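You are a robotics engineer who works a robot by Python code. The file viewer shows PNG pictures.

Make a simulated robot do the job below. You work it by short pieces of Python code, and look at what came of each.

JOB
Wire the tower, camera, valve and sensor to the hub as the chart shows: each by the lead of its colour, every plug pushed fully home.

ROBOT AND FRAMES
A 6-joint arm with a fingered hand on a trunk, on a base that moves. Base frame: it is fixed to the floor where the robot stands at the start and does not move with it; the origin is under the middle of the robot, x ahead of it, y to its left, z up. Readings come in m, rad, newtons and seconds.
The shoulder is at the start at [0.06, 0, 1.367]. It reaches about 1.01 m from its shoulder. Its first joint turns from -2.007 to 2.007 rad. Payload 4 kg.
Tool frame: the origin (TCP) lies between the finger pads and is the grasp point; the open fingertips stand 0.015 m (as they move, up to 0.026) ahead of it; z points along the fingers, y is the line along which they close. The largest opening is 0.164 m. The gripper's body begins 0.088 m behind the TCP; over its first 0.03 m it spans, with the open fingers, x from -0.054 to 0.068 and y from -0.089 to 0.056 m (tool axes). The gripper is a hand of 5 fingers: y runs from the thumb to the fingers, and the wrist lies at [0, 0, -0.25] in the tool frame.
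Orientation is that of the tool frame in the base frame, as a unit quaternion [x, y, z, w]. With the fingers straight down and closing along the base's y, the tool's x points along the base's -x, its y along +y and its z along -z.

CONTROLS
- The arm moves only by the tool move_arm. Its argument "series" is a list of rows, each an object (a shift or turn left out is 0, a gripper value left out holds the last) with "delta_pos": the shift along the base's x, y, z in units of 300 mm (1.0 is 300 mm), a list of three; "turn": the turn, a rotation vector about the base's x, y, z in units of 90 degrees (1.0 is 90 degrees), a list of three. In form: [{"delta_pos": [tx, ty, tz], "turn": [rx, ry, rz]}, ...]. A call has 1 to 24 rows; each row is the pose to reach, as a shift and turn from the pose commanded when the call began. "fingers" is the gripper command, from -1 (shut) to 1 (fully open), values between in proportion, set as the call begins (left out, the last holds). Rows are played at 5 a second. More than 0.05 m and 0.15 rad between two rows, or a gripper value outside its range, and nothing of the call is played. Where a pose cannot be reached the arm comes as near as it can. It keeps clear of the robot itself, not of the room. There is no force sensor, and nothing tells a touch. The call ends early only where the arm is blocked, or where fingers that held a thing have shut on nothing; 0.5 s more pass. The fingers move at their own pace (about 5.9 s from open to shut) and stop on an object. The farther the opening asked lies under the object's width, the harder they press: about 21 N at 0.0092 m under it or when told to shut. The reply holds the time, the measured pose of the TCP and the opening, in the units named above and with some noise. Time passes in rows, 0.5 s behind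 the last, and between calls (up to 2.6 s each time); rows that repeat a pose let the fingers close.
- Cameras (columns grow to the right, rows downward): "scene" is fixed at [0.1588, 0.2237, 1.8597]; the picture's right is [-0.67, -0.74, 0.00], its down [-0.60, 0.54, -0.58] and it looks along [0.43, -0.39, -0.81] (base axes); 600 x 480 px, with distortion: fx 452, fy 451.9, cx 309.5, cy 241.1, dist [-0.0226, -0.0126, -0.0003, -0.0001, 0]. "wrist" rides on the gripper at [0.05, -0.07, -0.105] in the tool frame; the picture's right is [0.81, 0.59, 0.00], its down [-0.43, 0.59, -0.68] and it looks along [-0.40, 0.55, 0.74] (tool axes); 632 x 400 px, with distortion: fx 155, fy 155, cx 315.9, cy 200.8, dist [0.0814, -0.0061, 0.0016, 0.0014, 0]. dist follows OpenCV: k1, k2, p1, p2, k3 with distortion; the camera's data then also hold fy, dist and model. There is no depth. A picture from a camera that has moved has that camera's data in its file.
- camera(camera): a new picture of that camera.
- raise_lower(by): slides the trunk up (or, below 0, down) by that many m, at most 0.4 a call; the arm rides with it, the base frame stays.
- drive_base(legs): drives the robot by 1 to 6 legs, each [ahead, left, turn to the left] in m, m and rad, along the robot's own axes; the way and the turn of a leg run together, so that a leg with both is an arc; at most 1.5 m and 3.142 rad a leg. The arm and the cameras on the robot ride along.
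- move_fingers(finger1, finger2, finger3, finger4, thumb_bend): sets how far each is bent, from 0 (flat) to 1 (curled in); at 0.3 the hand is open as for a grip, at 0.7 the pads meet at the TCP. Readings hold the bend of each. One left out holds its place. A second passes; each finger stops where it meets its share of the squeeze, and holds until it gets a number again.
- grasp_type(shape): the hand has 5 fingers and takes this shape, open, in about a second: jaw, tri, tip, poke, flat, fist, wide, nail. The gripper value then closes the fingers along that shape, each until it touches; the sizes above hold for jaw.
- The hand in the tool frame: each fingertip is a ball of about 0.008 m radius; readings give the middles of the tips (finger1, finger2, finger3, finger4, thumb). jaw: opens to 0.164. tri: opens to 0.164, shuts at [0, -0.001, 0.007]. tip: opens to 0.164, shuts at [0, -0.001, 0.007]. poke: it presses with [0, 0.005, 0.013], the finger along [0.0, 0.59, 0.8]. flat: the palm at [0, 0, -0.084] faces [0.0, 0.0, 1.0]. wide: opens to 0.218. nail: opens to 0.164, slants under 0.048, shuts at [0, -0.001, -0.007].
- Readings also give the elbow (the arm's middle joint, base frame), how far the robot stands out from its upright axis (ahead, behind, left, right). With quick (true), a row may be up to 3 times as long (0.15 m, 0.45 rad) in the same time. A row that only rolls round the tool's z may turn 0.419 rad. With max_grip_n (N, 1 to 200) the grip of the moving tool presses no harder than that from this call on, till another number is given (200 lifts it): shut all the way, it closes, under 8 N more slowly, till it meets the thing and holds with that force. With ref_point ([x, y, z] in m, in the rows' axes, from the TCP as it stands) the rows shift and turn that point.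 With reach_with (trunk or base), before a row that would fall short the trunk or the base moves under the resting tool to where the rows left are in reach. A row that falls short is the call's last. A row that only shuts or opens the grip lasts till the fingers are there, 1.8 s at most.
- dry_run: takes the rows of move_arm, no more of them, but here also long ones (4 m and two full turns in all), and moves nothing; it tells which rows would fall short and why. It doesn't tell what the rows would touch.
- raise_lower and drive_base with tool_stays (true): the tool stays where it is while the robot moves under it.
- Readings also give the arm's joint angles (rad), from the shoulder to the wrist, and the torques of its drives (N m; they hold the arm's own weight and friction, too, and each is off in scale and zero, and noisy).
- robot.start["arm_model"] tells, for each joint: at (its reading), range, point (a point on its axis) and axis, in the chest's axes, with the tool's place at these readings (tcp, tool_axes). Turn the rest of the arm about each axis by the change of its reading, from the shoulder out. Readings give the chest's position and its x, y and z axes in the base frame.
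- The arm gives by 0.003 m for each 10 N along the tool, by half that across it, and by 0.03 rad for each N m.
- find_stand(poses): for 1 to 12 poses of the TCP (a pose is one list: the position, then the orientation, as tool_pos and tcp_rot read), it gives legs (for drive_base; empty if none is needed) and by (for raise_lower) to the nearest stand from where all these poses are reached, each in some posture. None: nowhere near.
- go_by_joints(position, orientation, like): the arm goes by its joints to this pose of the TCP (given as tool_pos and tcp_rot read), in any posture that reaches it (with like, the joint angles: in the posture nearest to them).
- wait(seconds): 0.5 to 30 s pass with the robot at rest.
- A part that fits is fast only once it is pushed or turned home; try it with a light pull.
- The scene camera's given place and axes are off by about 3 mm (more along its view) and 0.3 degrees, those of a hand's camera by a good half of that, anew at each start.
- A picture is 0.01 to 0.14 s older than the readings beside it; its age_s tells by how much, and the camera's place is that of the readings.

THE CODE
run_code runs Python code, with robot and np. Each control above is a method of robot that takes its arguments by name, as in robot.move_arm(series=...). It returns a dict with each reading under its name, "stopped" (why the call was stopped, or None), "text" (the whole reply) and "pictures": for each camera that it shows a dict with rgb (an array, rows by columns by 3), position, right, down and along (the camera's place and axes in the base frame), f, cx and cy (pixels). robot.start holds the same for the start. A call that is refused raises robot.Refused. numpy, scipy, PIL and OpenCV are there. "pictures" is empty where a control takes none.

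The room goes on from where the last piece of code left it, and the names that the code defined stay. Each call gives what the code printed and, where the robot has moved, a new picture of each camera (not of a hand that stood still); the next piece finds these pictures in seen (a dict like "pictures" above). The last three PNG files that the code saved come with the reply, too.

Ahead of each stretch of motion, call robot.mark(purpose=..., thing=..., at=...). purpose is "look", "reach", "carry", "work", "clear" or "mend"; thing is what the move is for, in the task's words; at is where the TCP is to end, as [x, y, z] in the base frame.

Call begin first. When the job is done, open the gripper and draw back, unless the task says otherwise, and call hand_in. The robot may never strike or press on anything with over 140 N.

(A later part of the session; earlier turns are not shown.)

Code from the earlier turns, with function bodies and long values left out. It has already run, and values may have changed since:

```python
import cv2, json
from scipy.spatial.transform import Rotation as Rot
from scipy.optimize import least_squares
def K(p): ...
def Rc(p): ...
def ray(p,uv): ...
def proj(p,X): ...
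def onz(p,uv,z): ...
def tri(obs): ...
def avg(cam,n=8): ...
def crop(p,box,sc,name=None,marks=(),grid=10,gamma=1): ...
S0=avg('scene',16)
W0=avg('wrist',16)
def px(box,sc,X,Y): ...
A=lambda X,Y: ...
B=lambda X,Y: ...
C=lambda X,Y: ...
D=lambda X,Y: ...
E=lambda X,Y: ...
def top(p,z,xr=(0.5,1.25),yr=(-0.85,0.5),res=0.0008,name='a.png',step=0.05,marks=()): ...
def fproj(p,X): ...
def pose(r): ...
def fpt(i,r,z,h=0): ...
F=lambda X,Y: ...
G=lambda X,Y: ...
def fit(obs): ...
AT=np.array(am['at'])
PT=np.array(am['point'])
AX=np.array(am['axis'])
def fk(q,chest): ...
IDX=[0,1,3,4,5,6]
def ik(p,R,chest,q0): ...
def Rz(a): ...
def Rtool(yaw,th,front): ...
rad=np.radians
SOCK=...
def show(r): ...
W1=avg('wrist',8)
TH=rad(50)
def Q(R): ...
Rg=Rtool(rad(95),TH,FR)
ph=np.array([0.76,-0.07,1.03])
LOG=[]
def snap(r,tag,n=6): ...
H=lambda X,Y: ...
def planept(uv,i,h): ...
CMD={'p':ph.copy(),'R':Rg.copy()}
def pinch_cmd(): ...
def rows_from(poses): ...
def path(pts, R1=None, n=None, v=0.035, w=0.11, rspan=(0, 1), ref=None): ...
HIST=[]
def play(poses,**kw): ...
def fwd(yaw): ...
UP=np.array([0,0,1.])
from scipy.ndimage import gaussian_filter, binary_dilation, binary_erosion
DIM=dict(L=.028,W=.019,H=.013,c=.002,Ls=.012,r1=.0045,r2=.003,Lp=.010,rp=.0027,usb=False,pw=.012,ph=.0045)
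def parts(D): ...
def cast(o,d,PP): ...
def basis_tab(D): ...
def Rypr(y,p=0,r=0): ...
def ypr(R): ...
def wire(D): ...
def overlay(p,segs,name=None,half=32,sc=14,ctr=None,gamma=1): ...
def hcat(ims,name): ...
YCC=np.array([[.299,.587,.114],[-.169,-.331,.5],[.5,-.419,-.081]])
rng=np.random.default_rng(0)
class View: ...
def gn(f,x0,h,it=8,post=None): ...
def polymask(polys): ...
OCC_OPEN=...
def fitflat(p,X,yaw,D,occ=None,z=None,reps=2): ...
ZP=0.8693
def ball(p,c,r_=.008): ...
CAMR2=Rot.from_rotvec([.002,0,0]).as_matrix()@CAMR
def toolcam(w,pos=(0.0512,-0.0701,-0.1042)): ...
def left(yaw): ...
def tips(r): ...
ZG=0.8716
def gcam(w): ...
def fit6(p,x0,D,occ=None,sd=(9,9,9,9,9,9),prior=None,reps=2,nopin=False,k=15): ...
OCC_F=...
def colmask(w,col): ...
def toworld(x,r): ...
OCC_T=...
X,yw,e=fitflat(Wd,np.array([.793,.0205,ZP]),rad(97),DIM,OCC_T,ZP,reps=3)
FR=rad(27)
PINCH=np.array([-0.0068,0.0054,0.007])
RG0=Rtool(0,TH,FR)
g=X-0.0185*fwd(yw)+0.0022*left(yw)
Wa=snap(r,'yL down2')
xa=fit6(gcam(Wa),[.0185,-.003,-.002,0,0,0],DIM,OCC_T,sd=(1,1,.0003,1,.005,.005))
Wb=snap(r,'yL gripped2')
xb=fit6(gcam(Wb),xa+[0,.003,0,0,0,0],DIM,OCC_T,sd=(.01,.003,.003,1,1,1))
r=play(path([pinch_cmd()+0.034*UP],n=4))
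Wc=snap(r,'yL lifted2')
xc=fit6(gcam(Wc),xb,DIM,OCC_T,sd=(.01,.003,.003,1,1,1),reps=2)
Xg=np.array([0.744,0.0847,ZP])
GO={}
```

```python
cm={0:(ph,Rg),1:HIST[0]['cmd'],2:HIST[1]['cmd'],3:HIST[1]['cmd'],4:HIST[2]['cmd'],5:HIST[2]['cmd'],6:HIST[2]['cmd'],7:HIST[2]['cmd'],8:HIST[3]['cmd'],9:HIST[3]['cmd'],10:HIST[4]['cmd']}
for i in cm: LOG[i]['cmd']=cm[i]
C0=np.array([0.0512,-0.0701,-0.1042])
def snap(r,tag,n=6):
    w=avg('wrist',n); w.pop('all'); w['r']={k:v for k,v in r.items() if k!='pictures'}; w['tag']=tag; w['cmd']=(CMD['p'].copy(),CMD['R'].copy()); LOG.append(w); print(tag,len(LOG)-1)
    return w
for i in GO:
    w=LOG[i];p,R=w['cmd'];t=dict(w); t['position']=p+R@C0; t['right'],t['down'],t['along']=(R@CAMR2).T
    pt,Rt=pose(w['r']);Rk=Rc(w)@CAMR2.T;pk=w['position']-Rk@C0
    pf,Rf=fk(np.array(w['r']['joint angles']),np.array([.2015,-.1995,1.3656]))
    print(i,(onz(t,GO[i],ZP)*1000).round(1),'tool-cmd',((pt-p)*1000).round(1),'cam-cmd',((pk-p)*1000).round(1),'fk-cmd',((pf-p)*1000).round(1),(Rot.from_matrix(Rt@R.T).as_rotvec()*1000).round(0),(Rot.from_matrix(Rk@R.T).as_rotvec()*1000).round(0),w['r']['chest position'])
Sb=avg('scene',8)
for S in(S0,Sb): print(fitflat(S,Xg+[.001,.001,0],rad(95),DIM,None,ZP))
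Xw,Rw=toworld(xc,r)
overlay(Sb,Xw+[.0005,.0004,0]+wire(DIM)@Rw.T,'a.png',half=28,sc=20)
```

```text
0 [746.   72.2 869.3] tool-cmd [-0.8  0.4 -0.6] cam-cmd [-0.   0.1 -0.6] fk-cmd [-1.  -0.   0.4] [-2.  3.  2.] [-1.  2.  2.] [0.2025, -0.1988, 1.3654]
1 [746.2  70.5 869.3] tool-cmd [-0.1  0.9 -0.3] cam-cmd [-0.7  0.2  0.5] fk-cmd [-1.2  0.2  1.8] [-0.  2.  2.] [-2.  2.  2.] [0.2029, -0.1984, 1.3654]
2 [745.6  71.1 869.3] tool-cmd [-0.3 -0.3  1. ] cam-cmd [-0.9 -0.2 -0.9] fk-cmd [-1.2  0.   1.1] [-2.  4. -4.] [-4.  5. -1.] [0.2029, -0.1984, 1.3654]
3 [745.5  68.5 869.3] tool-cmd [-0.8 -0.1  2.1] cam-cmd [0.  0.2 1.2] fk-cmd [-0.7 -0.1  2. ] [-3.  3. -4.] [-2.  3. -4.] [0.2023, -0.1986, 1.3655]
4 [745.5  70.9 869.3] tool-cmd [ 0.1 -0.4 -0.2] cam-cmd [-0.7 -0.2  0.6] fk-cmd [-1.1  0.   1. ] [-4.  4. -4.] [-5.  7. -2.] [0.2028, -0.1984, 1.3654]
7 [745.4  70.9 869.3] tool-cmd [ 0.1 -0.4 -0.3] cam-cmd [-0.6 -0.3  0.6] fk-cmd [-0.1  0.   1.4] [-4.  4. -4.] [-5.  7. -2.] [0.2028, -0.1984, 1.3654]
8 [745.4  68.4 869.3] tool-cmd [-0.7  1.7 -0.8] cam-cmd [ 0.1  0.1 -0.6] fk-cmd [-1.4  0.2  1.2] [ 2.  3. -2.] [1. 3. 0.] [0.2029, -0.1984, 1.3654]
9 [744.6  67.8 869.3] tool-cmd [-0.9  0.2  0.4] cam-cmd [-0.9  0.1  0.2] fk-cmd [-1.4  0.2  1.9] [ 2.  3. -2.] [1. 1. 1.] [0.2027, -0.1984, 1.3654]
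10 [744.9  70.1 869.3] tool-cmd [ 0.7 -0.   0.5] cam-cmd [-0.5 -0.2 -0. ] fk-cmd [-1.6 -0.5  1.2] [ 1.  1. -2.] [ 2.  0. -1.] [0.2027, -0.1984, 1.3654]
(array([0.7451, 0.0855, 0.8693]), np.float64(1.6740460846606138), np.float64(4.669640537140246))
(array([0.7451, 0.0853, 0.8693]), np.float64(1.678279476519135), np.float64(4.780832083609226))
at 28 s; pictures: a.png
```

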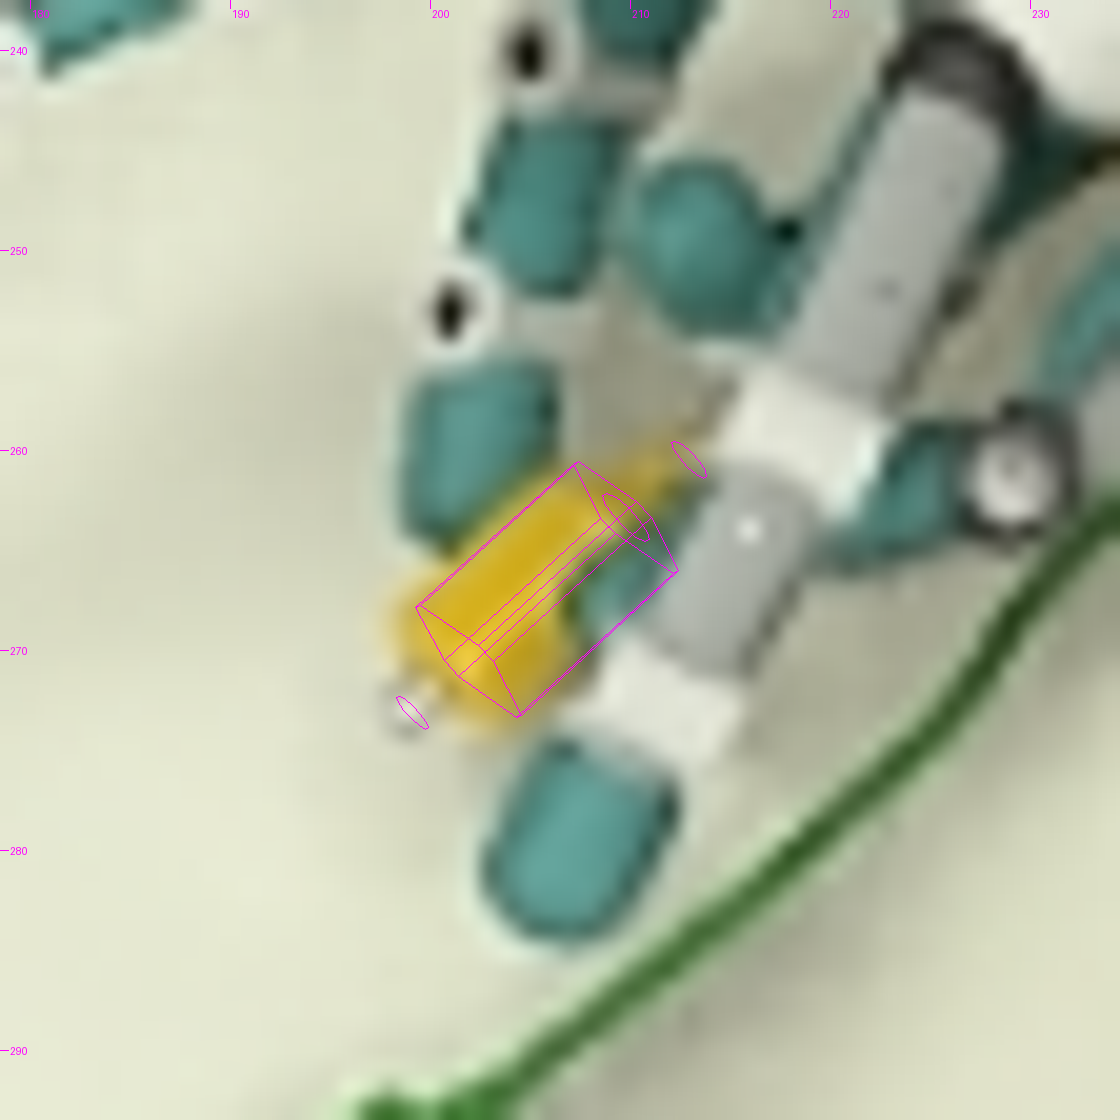

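```python
THUMB=np.array([-0.0003,0.0153,0.0]); DTH=0.0146
def fitheld(w,x0,D,occ=None,reps=2,nopin=False,d=None,psd=(.005,.005,.005,.2,.2,.2)):
    occ=OCC_T if occ is None else occ; d=DTH-.0075+D['W']/2 if d is None else d
    p=gcam(w);x=np.array(x0,float);prior=x.copy()
    for rep in range(reps):
        V=View(p,x[:3],Rypr(*x[3:]),D,occ,nopin=nopin,ss=4)
        def f(x):
            R=Rypr(*x[3:6]);Dx={**D,'W':D['W']+3e-4,'H':D['H']+3e-4}
            return np.r_[V.res(x[:3],R,Dx),15*(x-prior)/np.array(psd),(R[:,1]@(THUMB-x[:3])-d)*4e5]
        x,e,s_=gn(f,x,[2.5e-4]*3+[.015]*3,post=V.reweight)
    tip=x[:3]+Rypr(*x[3:])@[D['Lp'],0,0]
    print('plug mm',(x[:3]*1000).round(2),'ypr deg',np.degrees(x[3:]).round(1),'tip',(tip*1000).round(2),'rms',round(e,1))
    return x
cg=gcam(Wc)['position']; x0=xc.copy(); x0[:3]=cg+(xc[:3]-cg)*1.065
xc=fitheld(Wc,x0,DIM)
YN=rad(5.68); NV=fwd(YN); LV=left(YN)
def hand_for(x,tipw,D,roll=None,yaw=YN,pitch=0):
    # pinch point and tool rotation that put the pin tip at tipw, axis along yaw
    Rp=Rypr(*x[3:]); M=Rypr(yaw,pitch,x[5] if roll is None else roll)@Rp.T
    return tipw-M@(x[:3]+Rp@[D['Lp'],0,0]), M@RG0
SA=np.array([0.9352,-0.0785,0.9055])
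g,Rt=hand_for(xc,SA-0.022*NV,DIM)
r=play(path([g],Rt,w=0.1)); tips(r)
We=snap(r,'A pre')
xe=fitheld(We,xc,DIM)
overlay(gcam(We),xe[:3]+wire(DIM)@Rypr(*xe[3:]).T,'a.png',half=50,sc=12,ctr=(330,185))
```

```text
plug mm [21.33  5.25 -5.04] ypr deg [10.8  0.6  9.3] tip [30.67  7.03 -4.95] rms 6.3
t 31.5 stopped None err mm [-0.6  0.4 -1.3] rot err [ 0.0033 -0.0036  0.0063] tq [-0.52, -23.82, 0.19, -4.13, 0.03, -0.94, 0.07]
f3 [  3.5 -13.4  -3.3] thumb [-0.  15.3 -0. ] f4 [-25.7  11.   53.8] [0.15, 0.08, 0.61, 1.0, 0.7] None
A pre 11
plug mm [21.98  4.85 -5.07] ypr deg [ 9.8 -0.8  7.1] tip [31.34  6.47 -5.2 ] rms 6.5
at 32 s; pictures: scene, wrist, a.png
```

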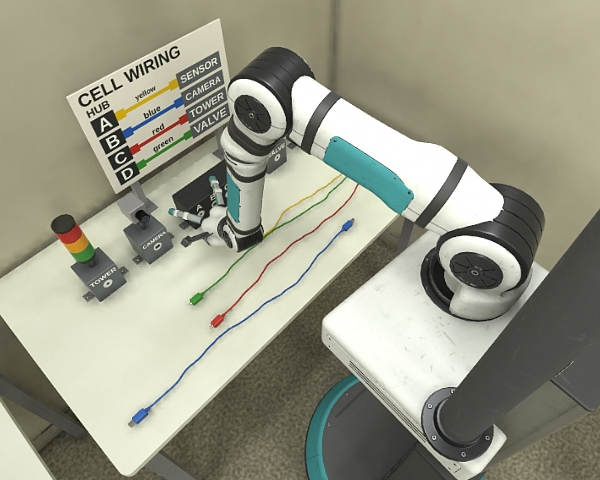

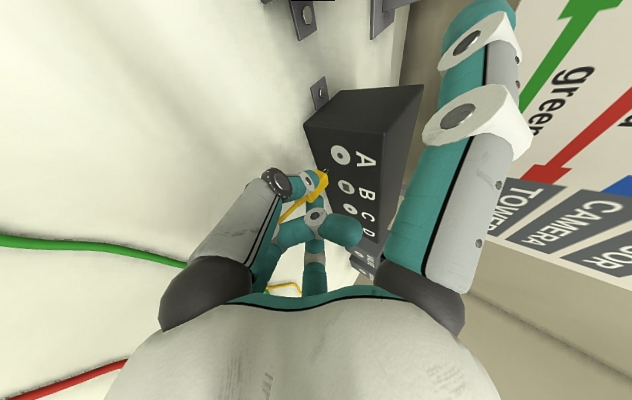

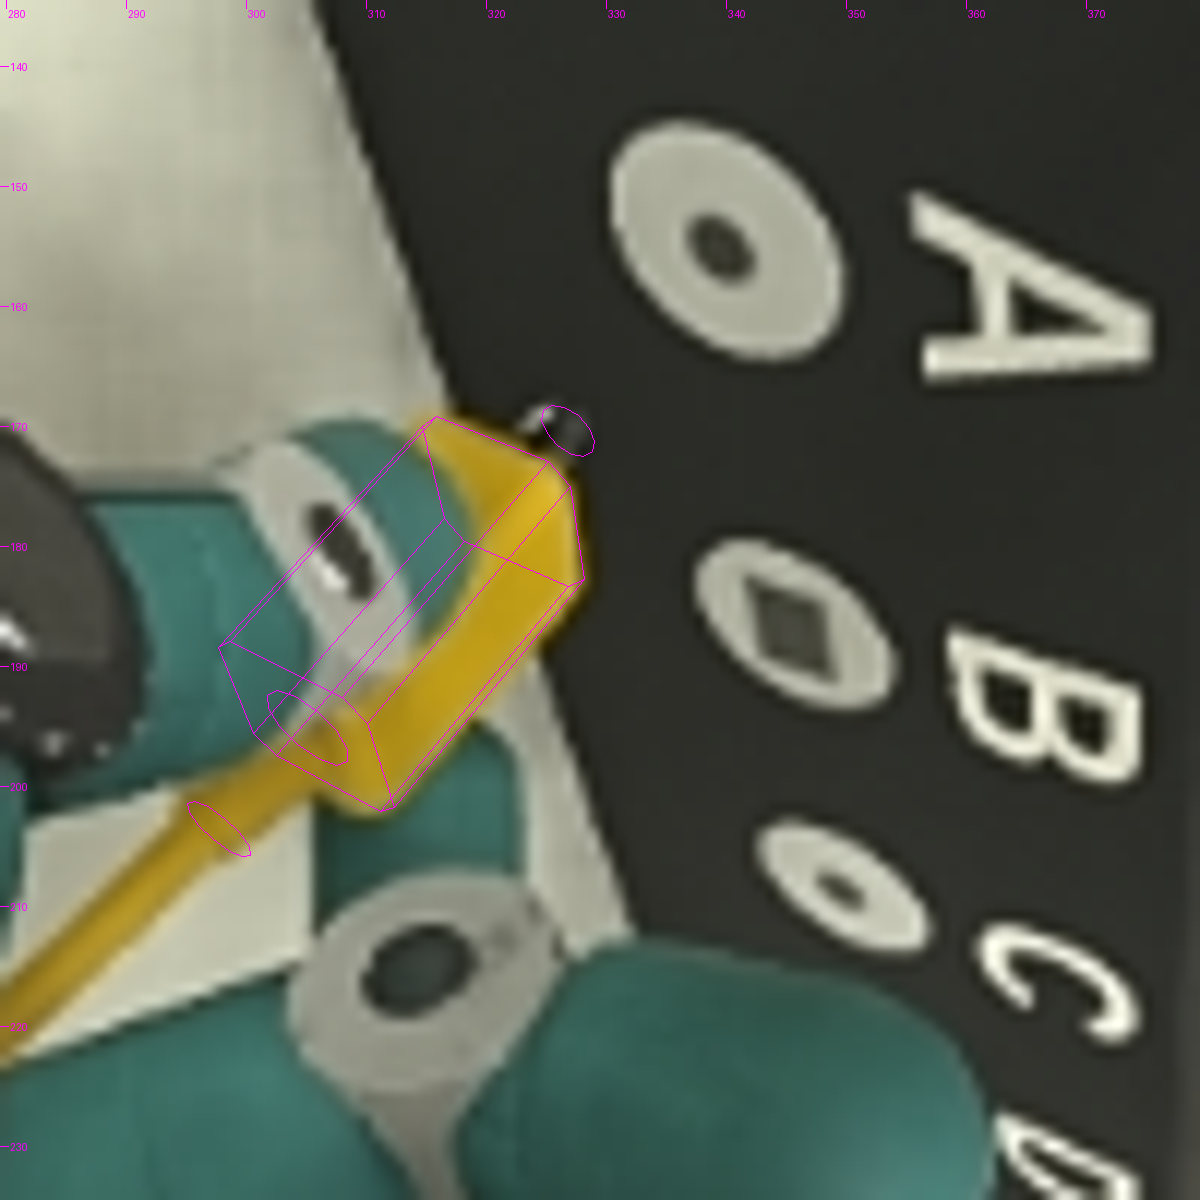

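```python
def lin(p,g):
    t=dict(p);t['rgb']=255*(np.clip(p['rgb'],0,255)/255)**g;return t
for gam in(1,2.2):
  for i in(0,1,2,4,8,10):
    w=lin(LOG[i],gam); keys=['L','W','H','c']; x=np.r_[Xg[:2],rad(95.5),[DIM[k] for k in keys]]
    x[:2]=(onz(w,GO[i],ZP)+.0135*fwd(rad(95.5)))[:2]
    DD=lambda x:{**DIM,**dict(zip(keys,x[3:]))}
    V=View(w,np.r_[x[:2],ZP],Rypr(x[2]),DD(x),ss=3)
    x,e,sd=gn(lambda x:V.res(np.r_[x[:2],ZP],Rypr(x[2]),DD(x)),x,[3e-4]*2+[.01]+[4e-4]*4,post=V.reweight)
    print(gam,i,(x[3:]*1000).round(2),round(e,1),round(np.linalg.norm(Xg-w['position']),3))
for gam in(1,2.2):
  for i,occ in((1,OCC_OPEN),(2,OCC_F)):
    w=lin(LOG[i],gam); x=np.r_[.794,.020,rad(95.5),[DIM[k] for k in keys]]
    for rep in(0,1):
        V=View(w,np.r_[x[:2],ZP],Rypr(x[2]),DD(x),occ,ss=3)
        x,e,sd=gn(lambda x:V.res(np.r_[x[:2],ZP],Rypr(x[2]),DD(x)),x,[3e-4]*2+[.01]+[4e-4]*4,post=V.reweight)
    print('yellow',gam,i,(x[3:]*1000).round(2),round(e,1))
```

```text
1 0 [27.43 14.59 15.26  1.73] 4.0 0.34
1 1 [27.24 15.1  14.77  1.81] 4.7 0.214
1 2 [26.32 14.83 15.41  1.9 ] 5.2 0.185
1 4 [27.02 15.06 15.31  1.9 ] 4.7 0.204
1 8 [26.02 14.33 15.37  1.51] 5.0 0.184
1 10 [26.49 14.62 15.26  1.47] 4.7 0.203
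2.2 0 [27.46 14.88 15.6   1.9 ] 5.2 0.34
2.2 1 [26.88 15.28 15.66  1.91] 5.3 0.214
2.2 2 [26.03 15.12 15.43  2.13] 5.8 0.185
2.2 4 [27.03 15.33 15.61  1.96] 5.2 0.204
2.2 8 [26.39 14.51 15.43  1.58] 5.8 0.184
2.2 10 [26.54 14.84 15.49  1.61] 5.4 0.203
yellow 1 1 [27.25 14.34 15.98  1.51] 4.6
yellow 1 2 [26.99 15.26 14.61  1.94] 5.7
yellow 2.2 1 [27.28 15.11 15.88  1.96] 5.9
yellow 2.2 2 [26.82 15.44 13.99  2.1 ] 7.1
at 32 s; pictures: none, as the robot has not moved
```

```python
DIM.update(W=.0152,H=.0152,c=.0017)
SK={k:np.array([v[0]-.001,v[1]+.0003,.9055]) for k,v in SOCK.items()}
RR=0.0125
def ringfit(p,X,usb=False,occ=None,freeR=False,ss=4,R0=None):
    R0=RR if R0 is None else R0; X=np.array(X,float)
    for rep in range(2):
        t=np.linspace(0,2*np.pi,24);uv=fproj(p,X+(R0+.004)*(np.outer(np.cos(t),LV)+np.outer(np.sin(t),UP)))
        x0,y0=(uv.min(0)-3).astype(int);x1,y1=(uv.max(0)+4).astype(int);w,h=x1-x0,y1-y0
        U,V=np.meshgrid(x0-.5+(np.arange(w*ss)+.5)/ss,y0-.5+(np.arange(h*ss)+.5)/ss)
        d=ray(p,np.stack([U,V],-1).reshape(-1,2)+rng.uniform(-.5,.5,(U.size,2))/ss);P=p['position']+d*((X-p['position'])@NV/(d@NV))[:,None]-X
        a=(P@LV).reshape(h*ss,w*ss);b=P[:,2].reshape(h*ss,w*ss)
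        m=binary_dilation(np.hypot(a,b)[ss//2::ss,ss//2::ss]<R0+.002,iterations=1)
        if occ is not None: m&=~occ[y0:y1,x0:x1]
        y=255*((p['rgb'][y0:y1,x0:x1]@YCC[0])[m]/255)**1.5
        def f(x):
            aa=a-x[0];bb=b-x[1];rr=np.hypot(aa,bb);Rr=x[2] if freeR else R0
            hole=((abs(aa)<.0066)&(abs(bb)<.005)) if usb else rr<.0036
            Bm=np.stack([rr<Rr,hole],-1).reshape(h,ss,w,ss,2).mean((1,3));Bm=gaussian_filter(Bm,(.45,.45,0))[m]
            A_=np.c_[np.ones(len(y)),Bm];return A_@np.linalg.lstsq(A_,y,rcond=None)[0]-y
        st=np.linalg.norm(X-p['position'])/p['f']*.3
        x,e,sd=gn(f,[0,0,R0] if freeR else [0,0],[st]*(3 if freeR else 2),it=12)
        X=X+x[0]*LV+x[1]*UP
    return fproj(p,X),X,e,(x[2] if freeR else R0)
W0['r']=robot.start;W0['cmd']=None;W1['cmd']=None
OBS={}  # (view key, point) -> uv
VW={'S':S0,'W0':W0,'W1':W1}; VW.update({i:w for i,w in enumerate(LOG)})
for vk,names in [('S',list(SK)),('W0',['tower','camera','sensor']),('W1',['B','C','D','tower']),(0,['tower','camera']),(1,['camera']),(8,['camera']),(9,['camera']),(10,['tower']),(11,['A','B','C'])]:
    for n in names:
        uv,X_,e,R_=ringfit(VW[vk],SK[n],n in('B','camera'),OCC_T if vk==11 else None,freeR=True);OBS[vk,n]=uv;print(vk,n,uv,(X_-SK[n])*1000,round(e,1),round(R_*1000,2))
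```

```text
S tower [107.4375 282.9779] [ 0.0391 -0.3935  0.9995] 8.8 11.9
S camera [157.2169 245.9367] [-0.0102  0.1026  0.9958] 11.1 11.78
S A [200.5898 213.6452] [ 0.0095 -0.0956  0.8161] 10.2 11.71
S B [214.556  203.2698] [-0.0161  0.1623  0.441 ] 10.7 11.64
S C [228.1563 193.1548] [ 0.0199 -0.2001  0.5934] 11.3 11.61
S D [241.2081 183.4917] [ 0.0382 -0.3838  0.0961] 13.4 11.74
S valve [276.8778 157.1005] [-0.05    0.5031  0.7219] 7.5 12.0
S sensor [310.4804 132.2546] [-0.0762  0.7658  0.6705] 6.7 12.04
W0 tower [290.7599 269.8823] [ 0.0871 -0.8755 -0.3888] 9.2 12.1
W0 camera [270.2659 260.8702] [ 0.0688 -0.692  -0.6077] 8.0 12.31
W0 sensor [124.5967 202.6597] [-0.3388  3.4067 -1.5469] 7.7 11.92
W1 B [295.9116 250.5304] [ 0.2034 -2.0454 -2.4369] 9.9 11.35
W1 C [288.6148 246.6078] [ 0.1509 -1.5174 -2.4567] 7.9 11.26
W1 D [280.7289 242.4425] [ 0.1172 -1.1784 -2.5636] 15.2 11.63
W1 tower [336.8134 272.9697] [ 0.2132 -2.1435 -2.0872] 8.9 11.74
0 tower [361.6219 164.5361] [-0.3112  3.1286 -1.7453] 9.8 11.86
0 camera [331.0121 200.4378] [-0.2277  2.2896 -1.7612] 11.4 12.15
1 camera [366.0033 221.992 ] [-0.1449  1.4565 -0.4312] 19.3 11.94
8 camera [367.7022 243.6411] [-0.0423  0.4253 -1.5547] 10.0 11.99
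9 camera [367.377  243.0169] [-0.1861  1.871  -1.6501] 10.7 12.11
10 tower [386.7402 179.6983] [-0.2181  2.193  -1.1007] 10.2 12.05
11 A [339.6691 155.0641] [-0.1574  1.582  -1.8901] 8.4 12.24
11 B [345.4735 186.8671] [-0.0562  0.5653 -2.2466] 9.3 12.41
11 C [349.6877 208.6186] [ 0.0361 -0.3632 -2.0958] 9.7 12.27
at 32 s; pictures: none, as the robot has not moved
```

```python
RR=0.012
for i in GO: OBS[i,'gL']=GO[i]
OBS['S','gL']=fproj(S0,np.array([0.7451,0.0855,ZP])-.0135*fwd(rad(95.6)))
for vk,occ,nm,X0,y0 in[('S',None,'y0',[.7961,.0205],95.5),(1,OCC_OPEN,'y0',[.7945,.0205],95.5),(2,OCC_F,'y0',[.7932,.0196],95.5),(7,OCC_T,'y1',[.7913,.0232],90),(8,OCC_T,'y1',[.7913,.0222],89),('S',None,'rL',[.66,.081],98),(0,None,'rL',[.659,.081],98)]:
    Xi,yi,e=fitflat(VW[vk],np.r_[X0,ZP],rad(y0),DIM,occ,ZP,reps=3);OBS[vk,nm]=fproj(VW[vk],Xi-.0135*fwd(yi));print(vk,nm,Xi,np.degrees(yi),e)
def fused(w,usecmd=True):
    pt,Rt=pose(w['r']);Rk=Rc(w)@CAMR2.T;pk=w['position']-Rk@C0
    R=Rot.from_matrix([Rt,Rk]).mean().as_matrix()
    if usecmd and w.get('cmd') is not None: return (pt+pk+2*(w['cmd'][0]+[-.0003,.0001,0]))/4,R
    return (pt+pk)/2,R
CONTACT={2,3,8,9}
PTS={**SK,'gL':np.array([.745,.071,ZP]),'y0':np.array([.796,.007,ZP]),'y1':np.array([.791,.009,ZP]),'rL':np.array([.661,.068,ZP])}
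def mkcam(w,pos,R):
    t=dict(w);t['position']=pos;t['right'],t['down'],t['along']=R.T;return t
EX=lambda v:Rot.from_rotvec(v).as_matrix()
def BA(verbose=True):
    vks=[k for k in dict.fromkeys(k for k,_ in OBS) if k!='S'];pn=list(PTS);FU={k:fused(VW[k],k not in CONTACT) for k in vks}
    byv={k:[n for kk,n in OBS if kk==k] for k in vks+['S']}
    def un(x):
        cams={'S':mkcam(S0,S0['position']+x[:3],EX(x[3:6])@Rc(S0))};cp=C0+x[6:9];cr=EX(x[9:12])@CAMR2;tl={}
        for j,k in enumerate(vks):
            d=x[12+6*j:18+6*j];p=FU[k][0]+d[:3];R=EX(d[3:])@FU[k][1];cams[k]=mkcam(VW[k],p+R@cp,R@cr);tl[k]=(p,R)
        o=12+6*len(vks);P={n:PTS[n]+x[o+3*j:o+3*j+3] for j,n in enumerate(pn)}
        return cams,P,cp,cr,tl
    def f(x):
        cams,P,cp,cr,tl=un(x);res=[x[:3]/.003,x[3:6]/.005,x[6:9]/.0015,x[9:12]/.003]
        for j,k in enumerate(vks): res+=[x[12+6*j:15+6*j]/(.0007 if k in CONTACT or isinstance(k,str) else .00035),x[15+6*j:18+6*j]/.0012]
        for k,ns in byv.items():
            res.append(((fproj(cams[k],np.array([P[n] for n in ns]))-np.array([OBS[k,n] for n in ns]))/np.array([.1 if n in SK else .2 for n in ns])[:,None]).ravel())
        S=np.array([P[n] for n in SK]);res.append((S[:,2]-S[:,2].mean())/.0001);d=S[0]-S[-1];d[2]=0;d/=np.linalg.norm(d);nn=np.array([d[1],-d[0],0]);res.append((S-S.mean(0))@nn/.0003)
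        sp=np.diff(S[2:6]@d);res.append((sp-sp.mean())/.00005);res.append((S[2:6]-S[2:6].mean(0))@nn/.00005)
        z=np.array([P[n][2] for n in pn if n not in SK and n[0]!='b']);res.append((z-z.mean())/.0001)
        return np.concatenate(res)
    s=least_squares(f,np.zeros(12+6*len(vks)+3*len(pn)),x_scale=1e-3,loss='soft_l1',f_scale=2)
    cams,P,cp,cr,tl=un(s.x);sd=np.sqrt(np.diag(np.linalg.inv(s.jac.T@s.jac)))
    if verbose:
        print('cost',2*s.cost,len(s.fun)-len(s.x),'scene',s.x[:6]*1000,'mount',s.x[6:12]*1000,sd[6:12]*1000)
        for n in P: print(n,(P[n]*1000).round(2))
        S=np.array([P[n] for n in SK]);print(np.linalg.norm(np.diff(S,axis=0),axis=1)*1000,np.degrees(np.arctan2(S[-1,0]-S[0,0],S[0,1]-S[-1,1])))
        for j,k in enumerate(vks): print(k,(s.x[12+6*j:18+6*j]*1000).round(1),[(n,(fproj(cams[k],P[n])-OBS[k,n]).round(2).tolist()) for n in byv[k]])
    return cams,P,cp,cr,tl
cams,P,cp,cr,tl=BA()
```

```text
S y0 [0.7962 0.0207 0.8693] 94.86588939406906 4.301638816025594
1 y0 [0.7941 0.0204 0.8693] 96.35839903922367 4.332228479788316
2 y0 [0.7931 0.0195 0.8693] 95.61341238946532 5.814798824893562
7 y1 [0.7913 0.0233 0.8693] 90.42820573884953 4.187865620031394
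8 y1 [0.7912 0.021  0.8693] 87.52336787584917 5.021974805875023
S rL [0.6602 0.0816 0.8693] 99.18182505605363 4.618612824028022
0 rL [0.659  0.0809 0.8693] 99.5386629459639 4.058904244084251
cost 18.01914882202893 73 scene [ 0.8122 -2.6552 -0.7428  2.363   0.0373  2.066 ] mount [ 0.6678  1.9308 -0.2334 -0.4056 -2.178  -1.0103] [0.8841 0.6183 0.8787 1.2232 1.3479 1.6042]
tower [906.25 216.21 906.21]
camera [921.14  66.95 906.18]
A [935.54 -77.04 906.2 ]
B [ 940.5  -126.79  906.17]
C [ 945.46 -176.53  906.21]
D [ 950.42 -226.27  906.19]
valve [ 964.75 -370.2   906.19]
sensor [ 979.58 -519.1   906.2 ]
gL [747.29  72.95 868.77]
y0 [798.16   8.36 868.77]
y1 [794.26  11.12 868.76]
rL [663.04  69.13 868.77]
[150.0047 144.7094  49.9935  49.9897  49.9845 144.6429 149.6347] 5.6948222782649776
W0 [-0.4 -0.4  0.1 -0.4  0.2 -0.5] [('tower', [0.0, -0.01]), ('camera', [0.06, 0.03]), ('sensor', [-0.03, -0.03])]
W1 [-0.   0.5  0.2  0.1 -0.3  0.4] [('B', [0.1, 0.07]), ('C', [0.01, 0.04]), ('D', [-0.01, -0.0]), ('tower', [-0.07, -0.07])]
0 [ 0.2 -0.1 -0.  -0.2 -0.3 -0.7] [('tower', [-0.0, 0.04]), ('camera', [-0.0, 0.01]), ('gL', [-0.01, -0.04]), ('rL', [-0.0, 0.02])]
1 [-0.2  0.1 -0.1 -0.1  0.4  0.3] [('camera', [-0.02, -0.02]), ('gL', [0.04, -0.08]), ('y0', [-0.01, 0.08])]
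8 [-0.4 -0.1  0.8  0.1 -0.3  0.1] [('camera', [0.01, 0.02]), ('gL', [-0.04, -0.08]), ('y1', [0.05, 0.04])]
9 [ 0.5  0.   0.5  0.1 -0.1 -0.1] [('camera', [0.01, 0.0]), ('gL', [0.01, 0.03])]
10 [-0.   0.   0.   0.2 -0.2  0.2] [('tower', [0.02, -0.01]), ('gL', [-0.02, 0.02])]
11 [ 0.   0.  -0.2  0.2  0.1  0.2] [('A', [-0.01, 0.03]), ('B', [0.02, -0.03]), ('C', [-0.02, -0.02])]
2 [ 0.2  0.1 -0.5 -0.1 -0.1 -0.1] [('gL', [-0.02, 0.06]), ('y0', [0.01, -0.07])]
3 [-0.4 -0.1 -0.3 -0.1 -0.   0.1] [('gL', [-0.03, -0.02])]
4 [ 0.1  0.   0.   0.  -0.  -0.1] [('gL', [0.02, 0.02])]
7 [ 0.1  0.   0.   0.1  0.  -0.2] [('gL', [0.06, 0.04]), ('y1', [-0.04, -0.03])]
at 32 s; pictures: none, as the robot has not moved
```

```python
CPOS=cp.copy();CROT=cr.copy();SKW={n:P[n].copy() for n in SK};ZP=P['gL'][2];SC=cams['S']
def gcam(w): return mkcam(w,RG0@(CPOS-PINCH),RG0@CROT)
def wcam(w,usecmd=True):
    p,R=fused(w,usecmd);return mkcam(w,p+R@CPOS,R@CROT)
def scam(s): return mkcam(s,SC['position'],Rc(SC))
def toG(X,Rw,t):
    p,R=t;M=R@RG0.T;return np.r_[M.T@(X-p-R@PINCH),ypr(M.T@Rw)]
X9,y9,e=fitflat(cams[9],toworld(xb,tl[9])[0],rad(96),DIM,OCC_T,ZP,reps=3)
x9=toG(X9,Rypr(y9),tl[9]);print(x9[:3]*1000,np.degrees(x9[3:]),e,'d',Rypr(*x9[3:])[:,1]@(THUMB-x9[:3]))
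x9b=fitheld(LOG[9],x9,DIM)
xc=fitheld(LOG[10],xc,DIM);xe=fitheld(We,xc,DIM,nopin=True)
hcat([overlay(gcam(w),x[:3]+wire(DIM)@Rypr(*x[3:]).T,half=24,sc=13) for w,x in((LOG[9],x9),(LOG[10],xc),(We,xe))],'a.png')
def offs(x,t,S,D):
    Xw,Rw=toworld(x,t);d=Xw+Rw[:,0]*D['Lp']-S;a=np.degrees(ypr(Rw)-[YN,0,0])
    print('tip-socket mm (in,left,up)',np.round([d@NV*1000,d@LV*1000,d[2]*1000],2),'ypr',a.round(1));return d
offs(xe,tl[11],SKW['A'],DIM);offs(xc,tl[11],SKW['A'],DIM)
```

```text
[21.1902  3.5574 -3.7184] [ 7.9482 -0.114  -0.1012] 5.417970433311533 d 0.014594866933399953
plug mm [21.01  3.69 -3.55] ypr deg [8.5 0.8 1. ] tip [30.41  5.09 -3.42] rms 5.2
plug mm [21.25  4.72 -4.42] ypr deg [9.9 0.6 8.9] tip [30.61  6.36 -4.32] rms 6.3
plug mm [21.56  4.62 -4.19] ypr deg [9.6 0.5 9.3] tip [30.92  6.2  -4.12] rms 6.4
tip-socket mm (in,left,up) [-23.32  -1.81  -0.45] ypr [-0.9  0.1  9.4]
tip-socket mm (in,left,up) [-23.6   -1.61  -0.65] ypr [-0.5  0.2  9. ]
at 32 s; pictures: a.png
```

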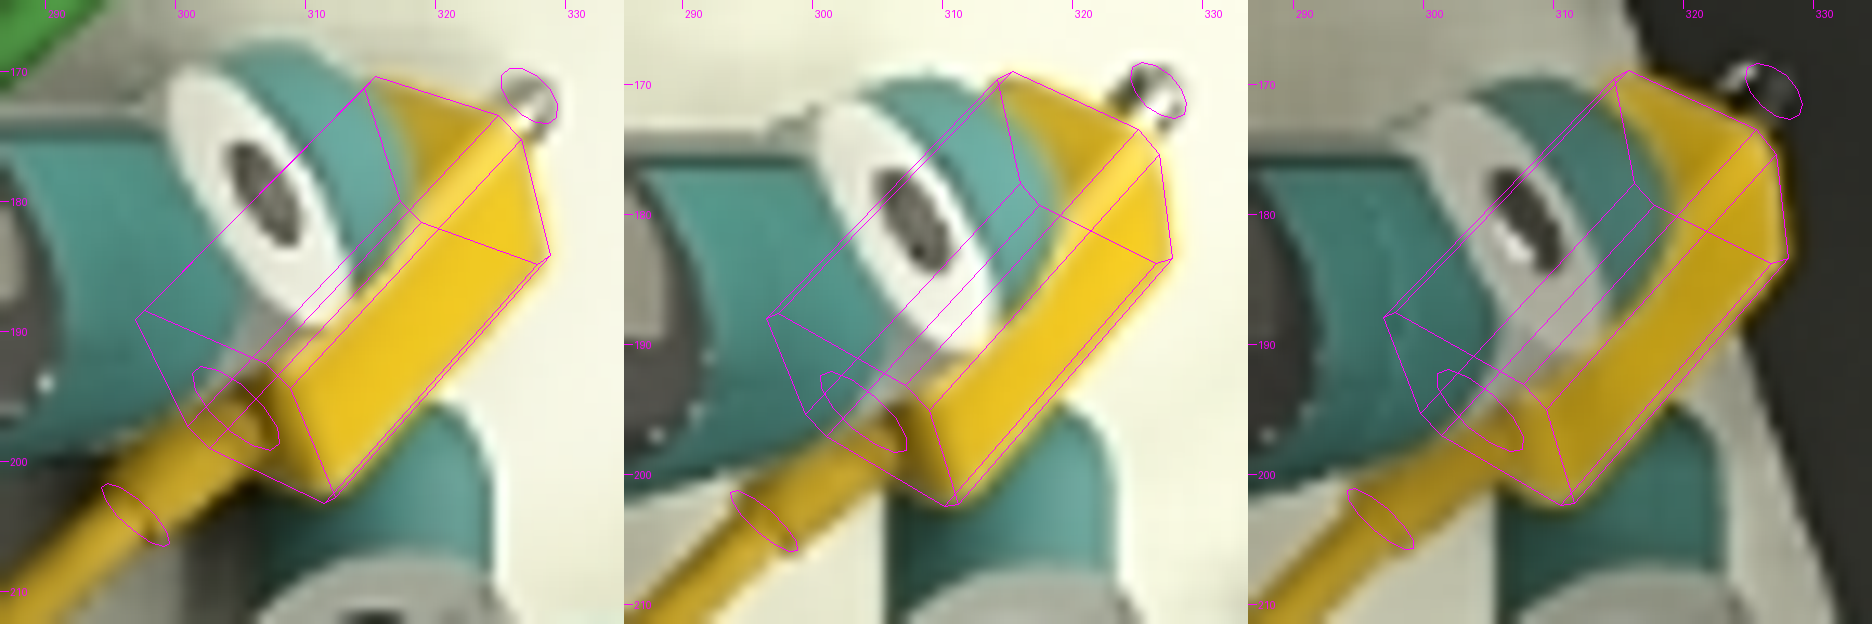

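```python
def plugmask(w,x,D,grow=2):
    m=np.zeros((400,632),np.uint8);g_=gcam(w);Wr=wire(D).reshape(-1,3)
    body=Wr[Wr[:,0]<=1e-6];pin=Wr[Wr[:,0]>1e-6];pin=np.r_[pin,pin*[0,1,1]]
    for Pp in(body,pin):
        uv=fproj(g_,x[:3]+Pp@Rypr(*x[3:]).T);cv2.fillConvexPoly(m,cv2.convexHull(np.round(uv).astype(np.int32)),1)
    return binary_dilation(m>0,iterations=grow)
def locate(w,names,x,D,usecmd=True,sp=.0004):
    p,R=fused(w,usecmd);c=mkcam(w,p+R@CPOS,R@CROT);occ=OCC_T|plugmask(w,x,D)
    for col in 'ygrb': occ=occ|binary_dilation(colmask(w,col)&(w['rgb'].max(-1)>60),iterations=2)
    ob={n:ringfit(c,SKW[n],n in('B','camera'),occ) for n in names}
    def f(d):
        R_=EX(d[3:])@R;c=mkcam(w,p+d[:3]+R_@CPOS,R_@CROT)
        return np.concatenate([d[:3]/sp,d[3:]/.0012]+[(fproj(c,SKW[n])-ob[n][0])/.12 for n in names])
    s=least_squares(f,np.zeros(6),x_scale=1e-3);print('locate',(s.x*1000).round(2),s.fun[6:].round(1),[round(o[2],1) for o in ob.values()])
    return p+s.x[:3],EX(s.x[3:])@R
def ringsegs(S,rs=(0.012,0.0036)):
    t=np.linspace(0,2*np.pi,25);o=[]
    for r_ in rs:
        Pp=S+r_*(np.outer(np.cos(t),LV)+np.outer(np.sin(t),UP));o.append(np.stack([Pp[:-1],Pp[1:]],1))
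    return np.concatenate(o)
def view(w,t,x,D,S,name='a.png'):
    c=mkcam(w,t[0]+t[1]@CPOS,t[1]@CROT);Xw,Rw=toworld(x,t)
    hcat([overlay(c,np.r_[Xw+wire(D)@Rw.T,ringsegs(S)],half=30,sc=14,ctr=(320,182),gamma=.8),crop(w,(290,152,350,212),14,gamma=.8)],name)
d=(offs(xe,tl[11],SKW['A'],DIM)+offs(xc,tl[11],SKW['A'],DIM))/2
r=play(path([pinch_cmd()-d-0.003*NV],Rz(rad(.7))@CMD['R'],n=4)); tips(r)
Wf=snap(r,'A mouth'); xf=fitheld(Wf,xe,DIM,nopin=True); t=locate(Wf,['A','B'],xf,DIM); d=offs(xf,t,SKW['A'],DIM); offs(xe,t,SKW['A'],DIM); view(Wf,t,xf,DIM,SKW['A'])
```

```text
tip-socket mm (in,left,up) [-23.32  -1.81  -0.45] ypr [-0.9  0.1  9.4]
tip-socket mm (in,left,up) [-23.6   -1.61  -0.65] ypr [-0.5  0.2  9. ]
t 32.6 stopped None err mm [0.7 0.3 1.3] rot err [-0.0022 -0.0021  0.0005] tq [0.23, -23.99, -0.04, -4.21, -0.01, -0.96, 0.08]
f3 [  3.5 -13.4  -3.3] thumb [-0.  15.3 -0. ] f4 [-25.7  11.   53.8] [0.15, 0.08, 0.61, 1.0, 0.7] None
A mouth 12
plug mm [21.76  4.3  -4.34] ypr deg [8.7 0.1 8.8] tip [31.15  5.74 -4.33] rms 5.7
locate [-0.54 -0.35 -0.23 -0.    0.14 -0.16] [-0.3  0.4 -0.1  0. ] [np.float64(8.8), np.float64(9.0)]
tip-socket mm (in,left,up) [-2.41 -0.87  1.06] ypr [-1.4 -0.4  8.7]
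tip-socket mm (in,left,up) [-2.56 -0.37  1.28] ypr [-0.5  0.   9.2]
at 33 s; pictures: scene, wrist, a.png
```

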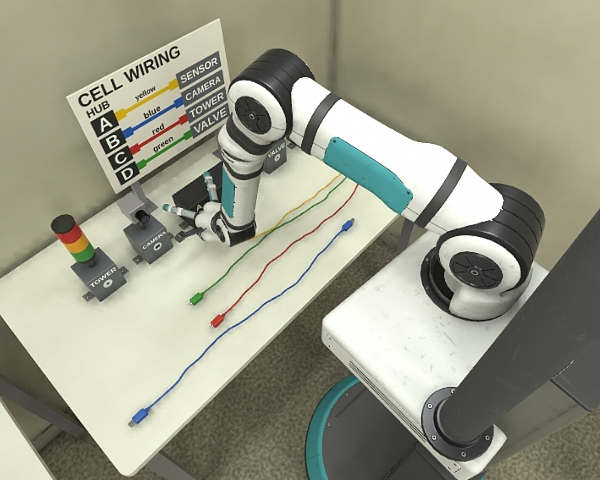

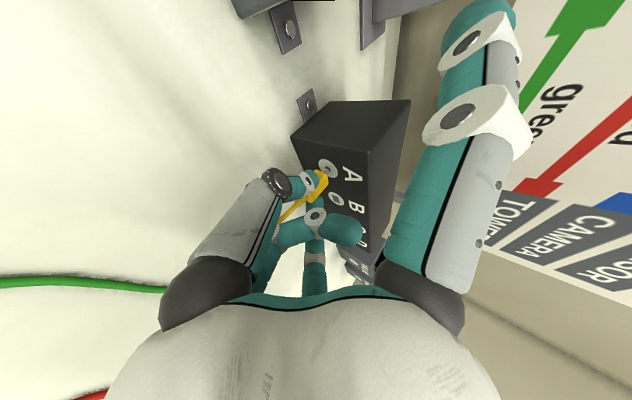

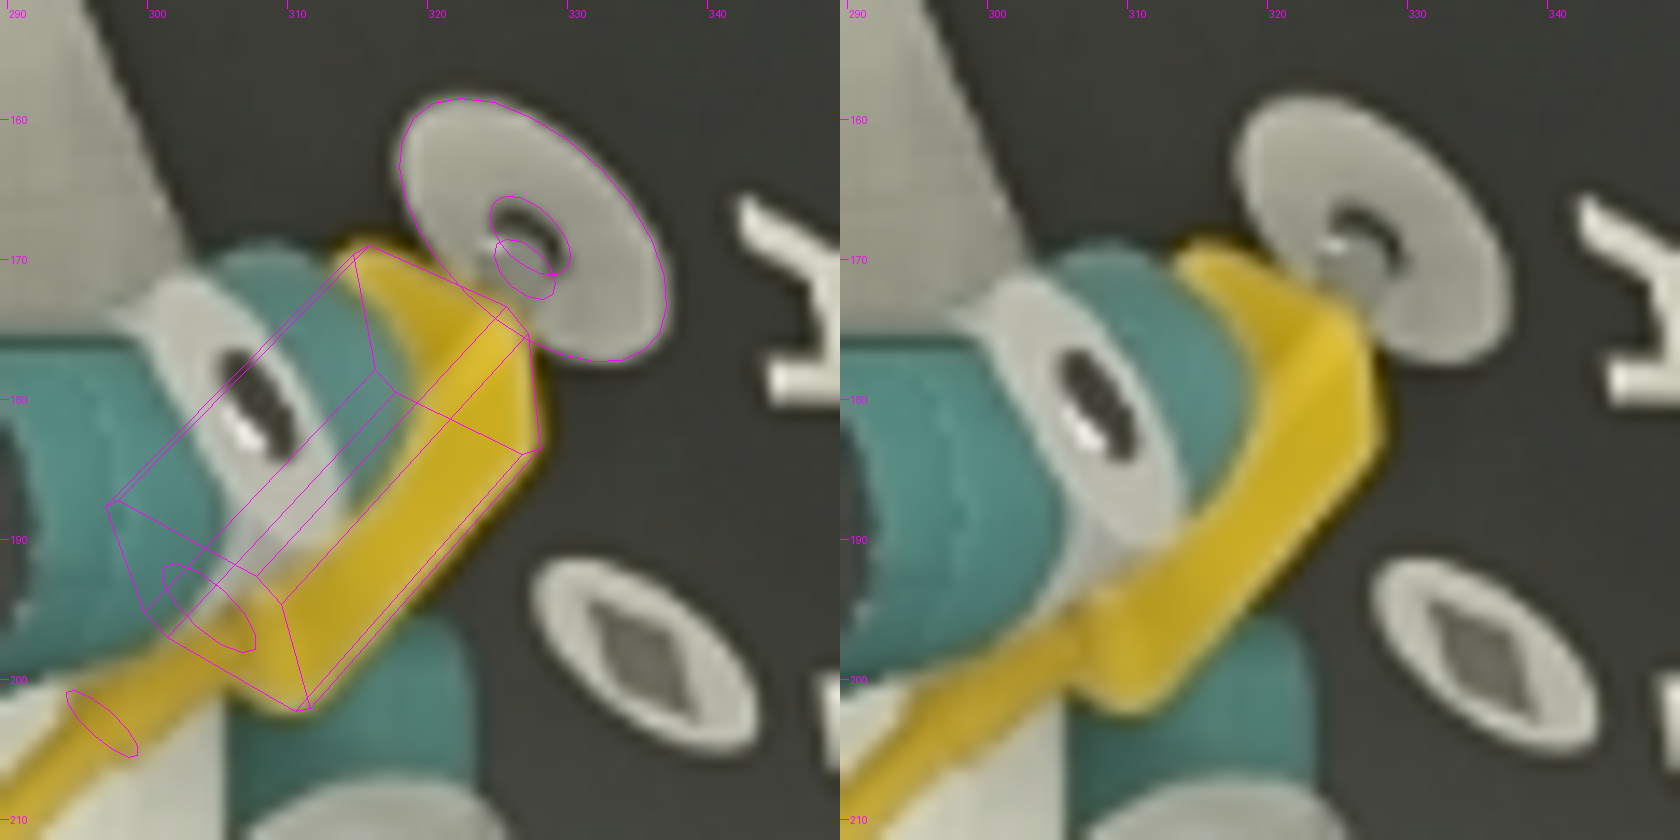

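```python
def seq(pts,R=None):
    R=CMD['R'] if R is None else R; return [(np.array(p)-R@PINCH,R) for p in pts]
b=pinch_cmd()+0.0004*LV-0.0009*UP+0.0025*NV   # pin tip at the face
robot.mark(purpose='work',thing='push the yellow plug into hub socket A',at=(b+0.0095*NV-CMD['R']@PINCH).tolist())
r=play(seq([b+k*NV for k in(-.0015,0,.002,.004,.006)])); tips(r)
Wf=snap(r,'A in6'); xf=fitheld(Wf,xe,DIM,nopin=True); t=locate(Wf,['A','B'],xf,DIM,False,.0006); d=offs(xf,t,SKW['A'],DIM); view(Wf,t,xf,DIM,SKW['A'])
```

```text
t 33.9 stopped None err mm [-2.1  0.6  0.3] rot err [-0.0016  0.0003 -0.0019] tq [0.1, -26.06, -0.1, -7.6, -0.18, -1.52, -0.02]
f3 [  2.7 -11.9  -4.6] thumb [ 0.4 14.2  1.3] f4 [-25.7  11.   53.8] [0.15, 0.08, 0.61, 1.0, 0.7] None
A in6 13
plug mm [20.33  2.87 -5.43] ypr deg [ 4.8 -2.4 10.2] tip [29.79  3.65 -5.83] rms 5.7
locate [-0.13 -1.06  0.35  0.09 -0.02  0.12] [ 0.2  0.9 -0.  -0.8] [np.float64(8.2), np.float64(7.4)]
tip-socket mm (in,left,up) [ 1.65 -2.78 -1.65] ypr [-5.4 -3.  10.1]
at 34 s; pictures: scene, wrist, a.png
```

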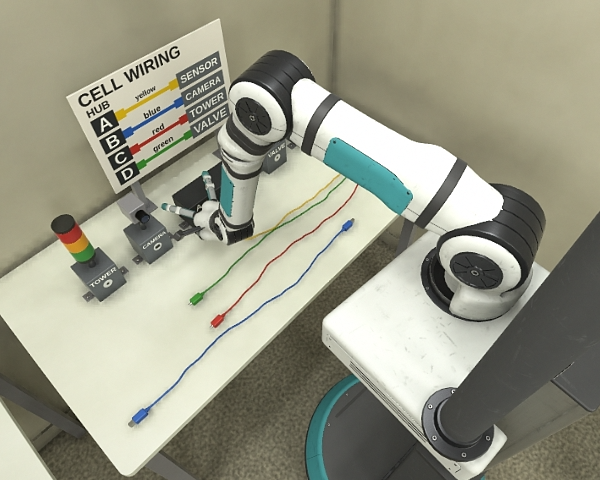

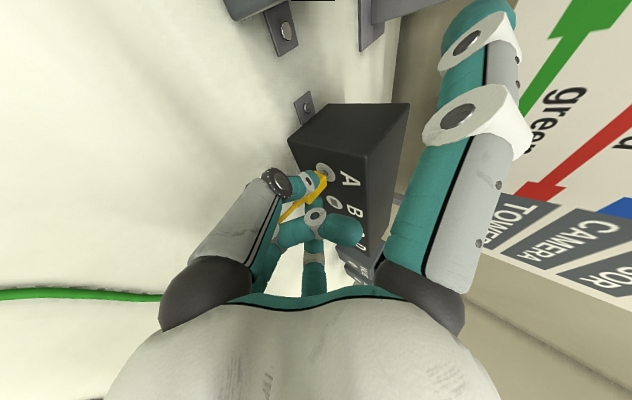

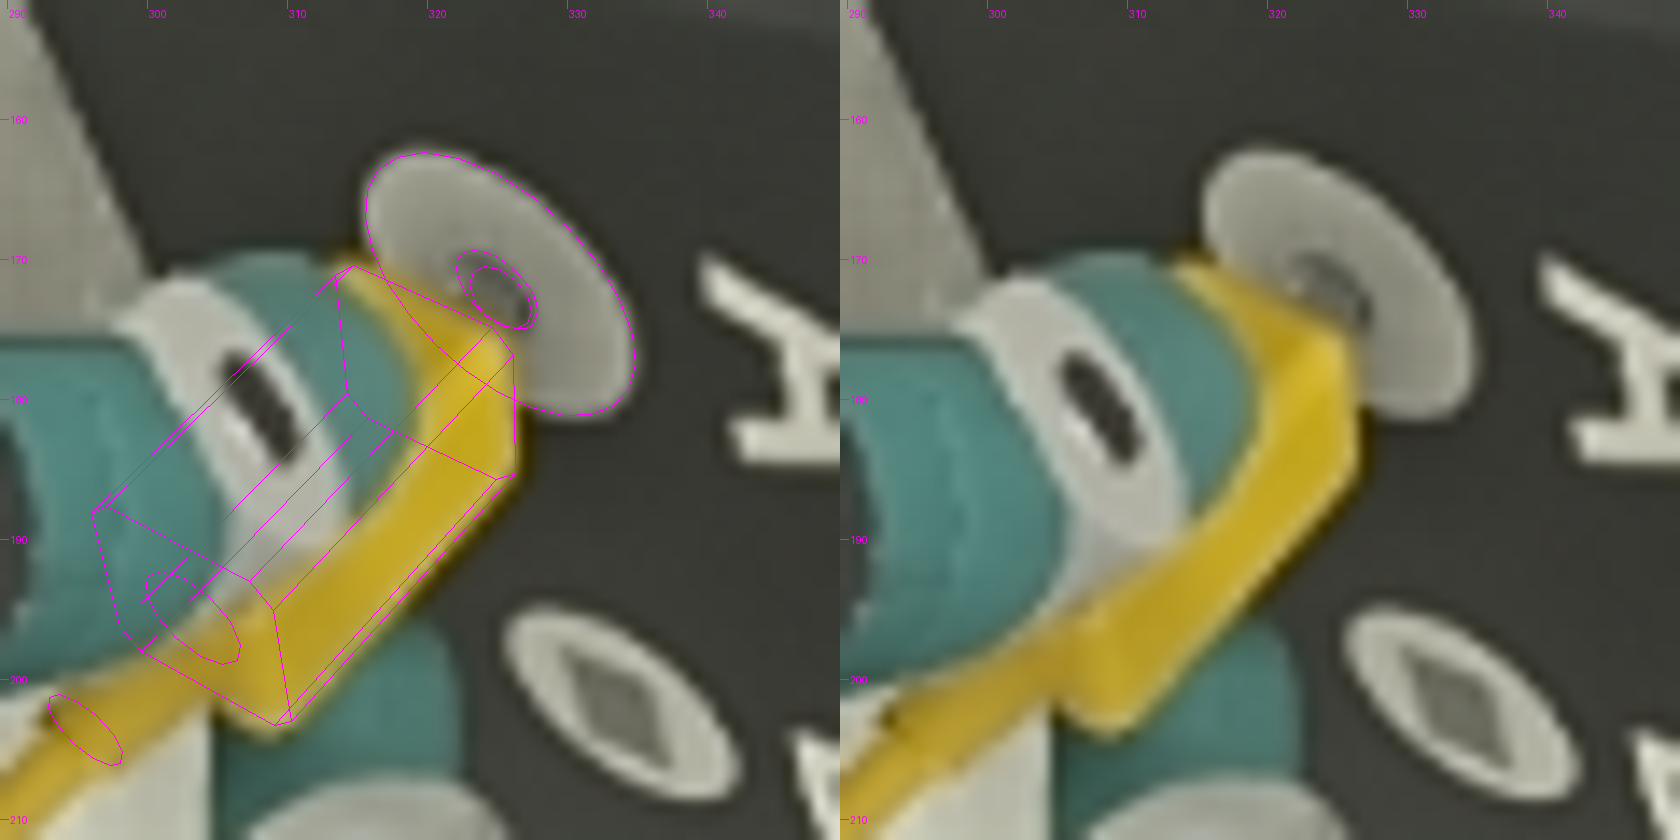

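```python
def jac(q,chest,pt):
    R=np.eye(3);t=np.zeros(3);J=[]
    for i in IDX:
        ax=R@AX[i];o=chest+R@PT[i]+t;J.append(np.cross(ax,pt-o))
        Ri=EX(AX[i]/np.linalg.norm(AX[i])*(q[i]-AT[i]));t=t+R@(PT[i]-Ri@PT[i]);R=R@Ri
    return np.array(J)
def force(r,r0):
    p,R=pose(r);J=jac(np.array(r['joint angles']),np.array(r['chest position']),p+R@PINCH);dt=(np.array(r['joint torques'])-r0['joint torques'])[IDX]
    w=1/np.array([.4,.6,.35,.06,.06,.06]);F=np.linalg.lstsq(J*w[:,None],dt*w,rcond=None)[0]
    print('force by hand N (in,left,up)',np.round([F@NV,F@LV,F[2]],1),'res',((J@F-dt)*w).round(1));return F
force(r,LOG[12]['r'])
sb=scam(Sb);occ=np.zeros((480,600),np.uint8)
for Pp in([(206.5,268),(209,264),(212,263),(218,252),(230,262),(214,286),(203,280),(205,274),(208,271)],[(197,255),(207,255),(206.5,261),(201,266),(197,264)]): cv2.fillPoly(occ,[np.round(Pp).astype(np.int32)],1)
Xw,Rw=toworld(xc,tl[10]);los=Xw-cams[10]['position'];los/=np.linalg.norm(los)
V=View(sb,Xw,Rw,DIM,occ>0,ss=6)
x,e,sd=gn(lambda x:V.res(Xw+x[0]*sb['right']+x[1]*sb['down'],Rw,DIM),[0,0],[5e-4]*2,post=V.reweight)
duv=fproj(sb,Xw+x[0]*sb['right']+x[1]*sb['down'])-fproj(sb,Xw);dl=fproj(sb,Xw+.001*los)-fproj(sb,Xw)
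print(x,e,duv,dl,'los mm',duv@dl/(dl@dl))
hcat([crop(LOG[i],(312,156,340,184),22,gamma=1.2) for i in(10,12,13)],'a.png')
overlay(sb,Xw+wire(DIM)@Rw.T,'b.png',half=14,sc=30)
for i in(11,12,13):
    w=LOG[i];pt,Rt=pose(w['r']);Rk=Rc(w)@CAMR2.T;pk=w['position']-Rk@C0;M=np.array([NV,LV,UP]);p=w['cmd'][0]
    print(i,M@(p-LOG[12]['cmd'][0])*1000,M@(pt-p)*1000,M@(pk-p)*1000,M@(fk(np.array(w['r']['joint angles']),np.array(w['r']['chest position']))[0]-p)*1000,w['r']['chest position'])
```

```text
force by hand N (in,left,up) [ 6.7 -0.1 -2.4] res [ 1.4  1.1  1.6 -1.6 -0.7  1.4]
[ 0.0001 -0.0004] 3.5517966854792067 [ 0.0335 -0.1528] [-0.2817  0.122 ] los mm -0.2979049882611623
11 [-20.3559  -1.6904  -0.5508] [-0.5904  0.4652 -1.3431] [-2.9802  0.34   -0.6261] [0.7767 1.5373 1.0272] [0.2034, -0.1972, 1.3667]
12 [0. 0. 0.] [0.705  0.2392 1.3062] [-0.4342 -0.0607  1.6988] [0.7986 1.3252 2.4704] [0.2035, -0.1974, 1.3667]
13 [ 8.5  0.4 -0.9] [-2.0741  0.7776  0.3062] [-4.094   0.0801 -0.4414] [-1.5947  1.1652  1.7593] [0.2025, -0.1969, 1.3666]
at 34 s; pictures: a.png, b.png
```

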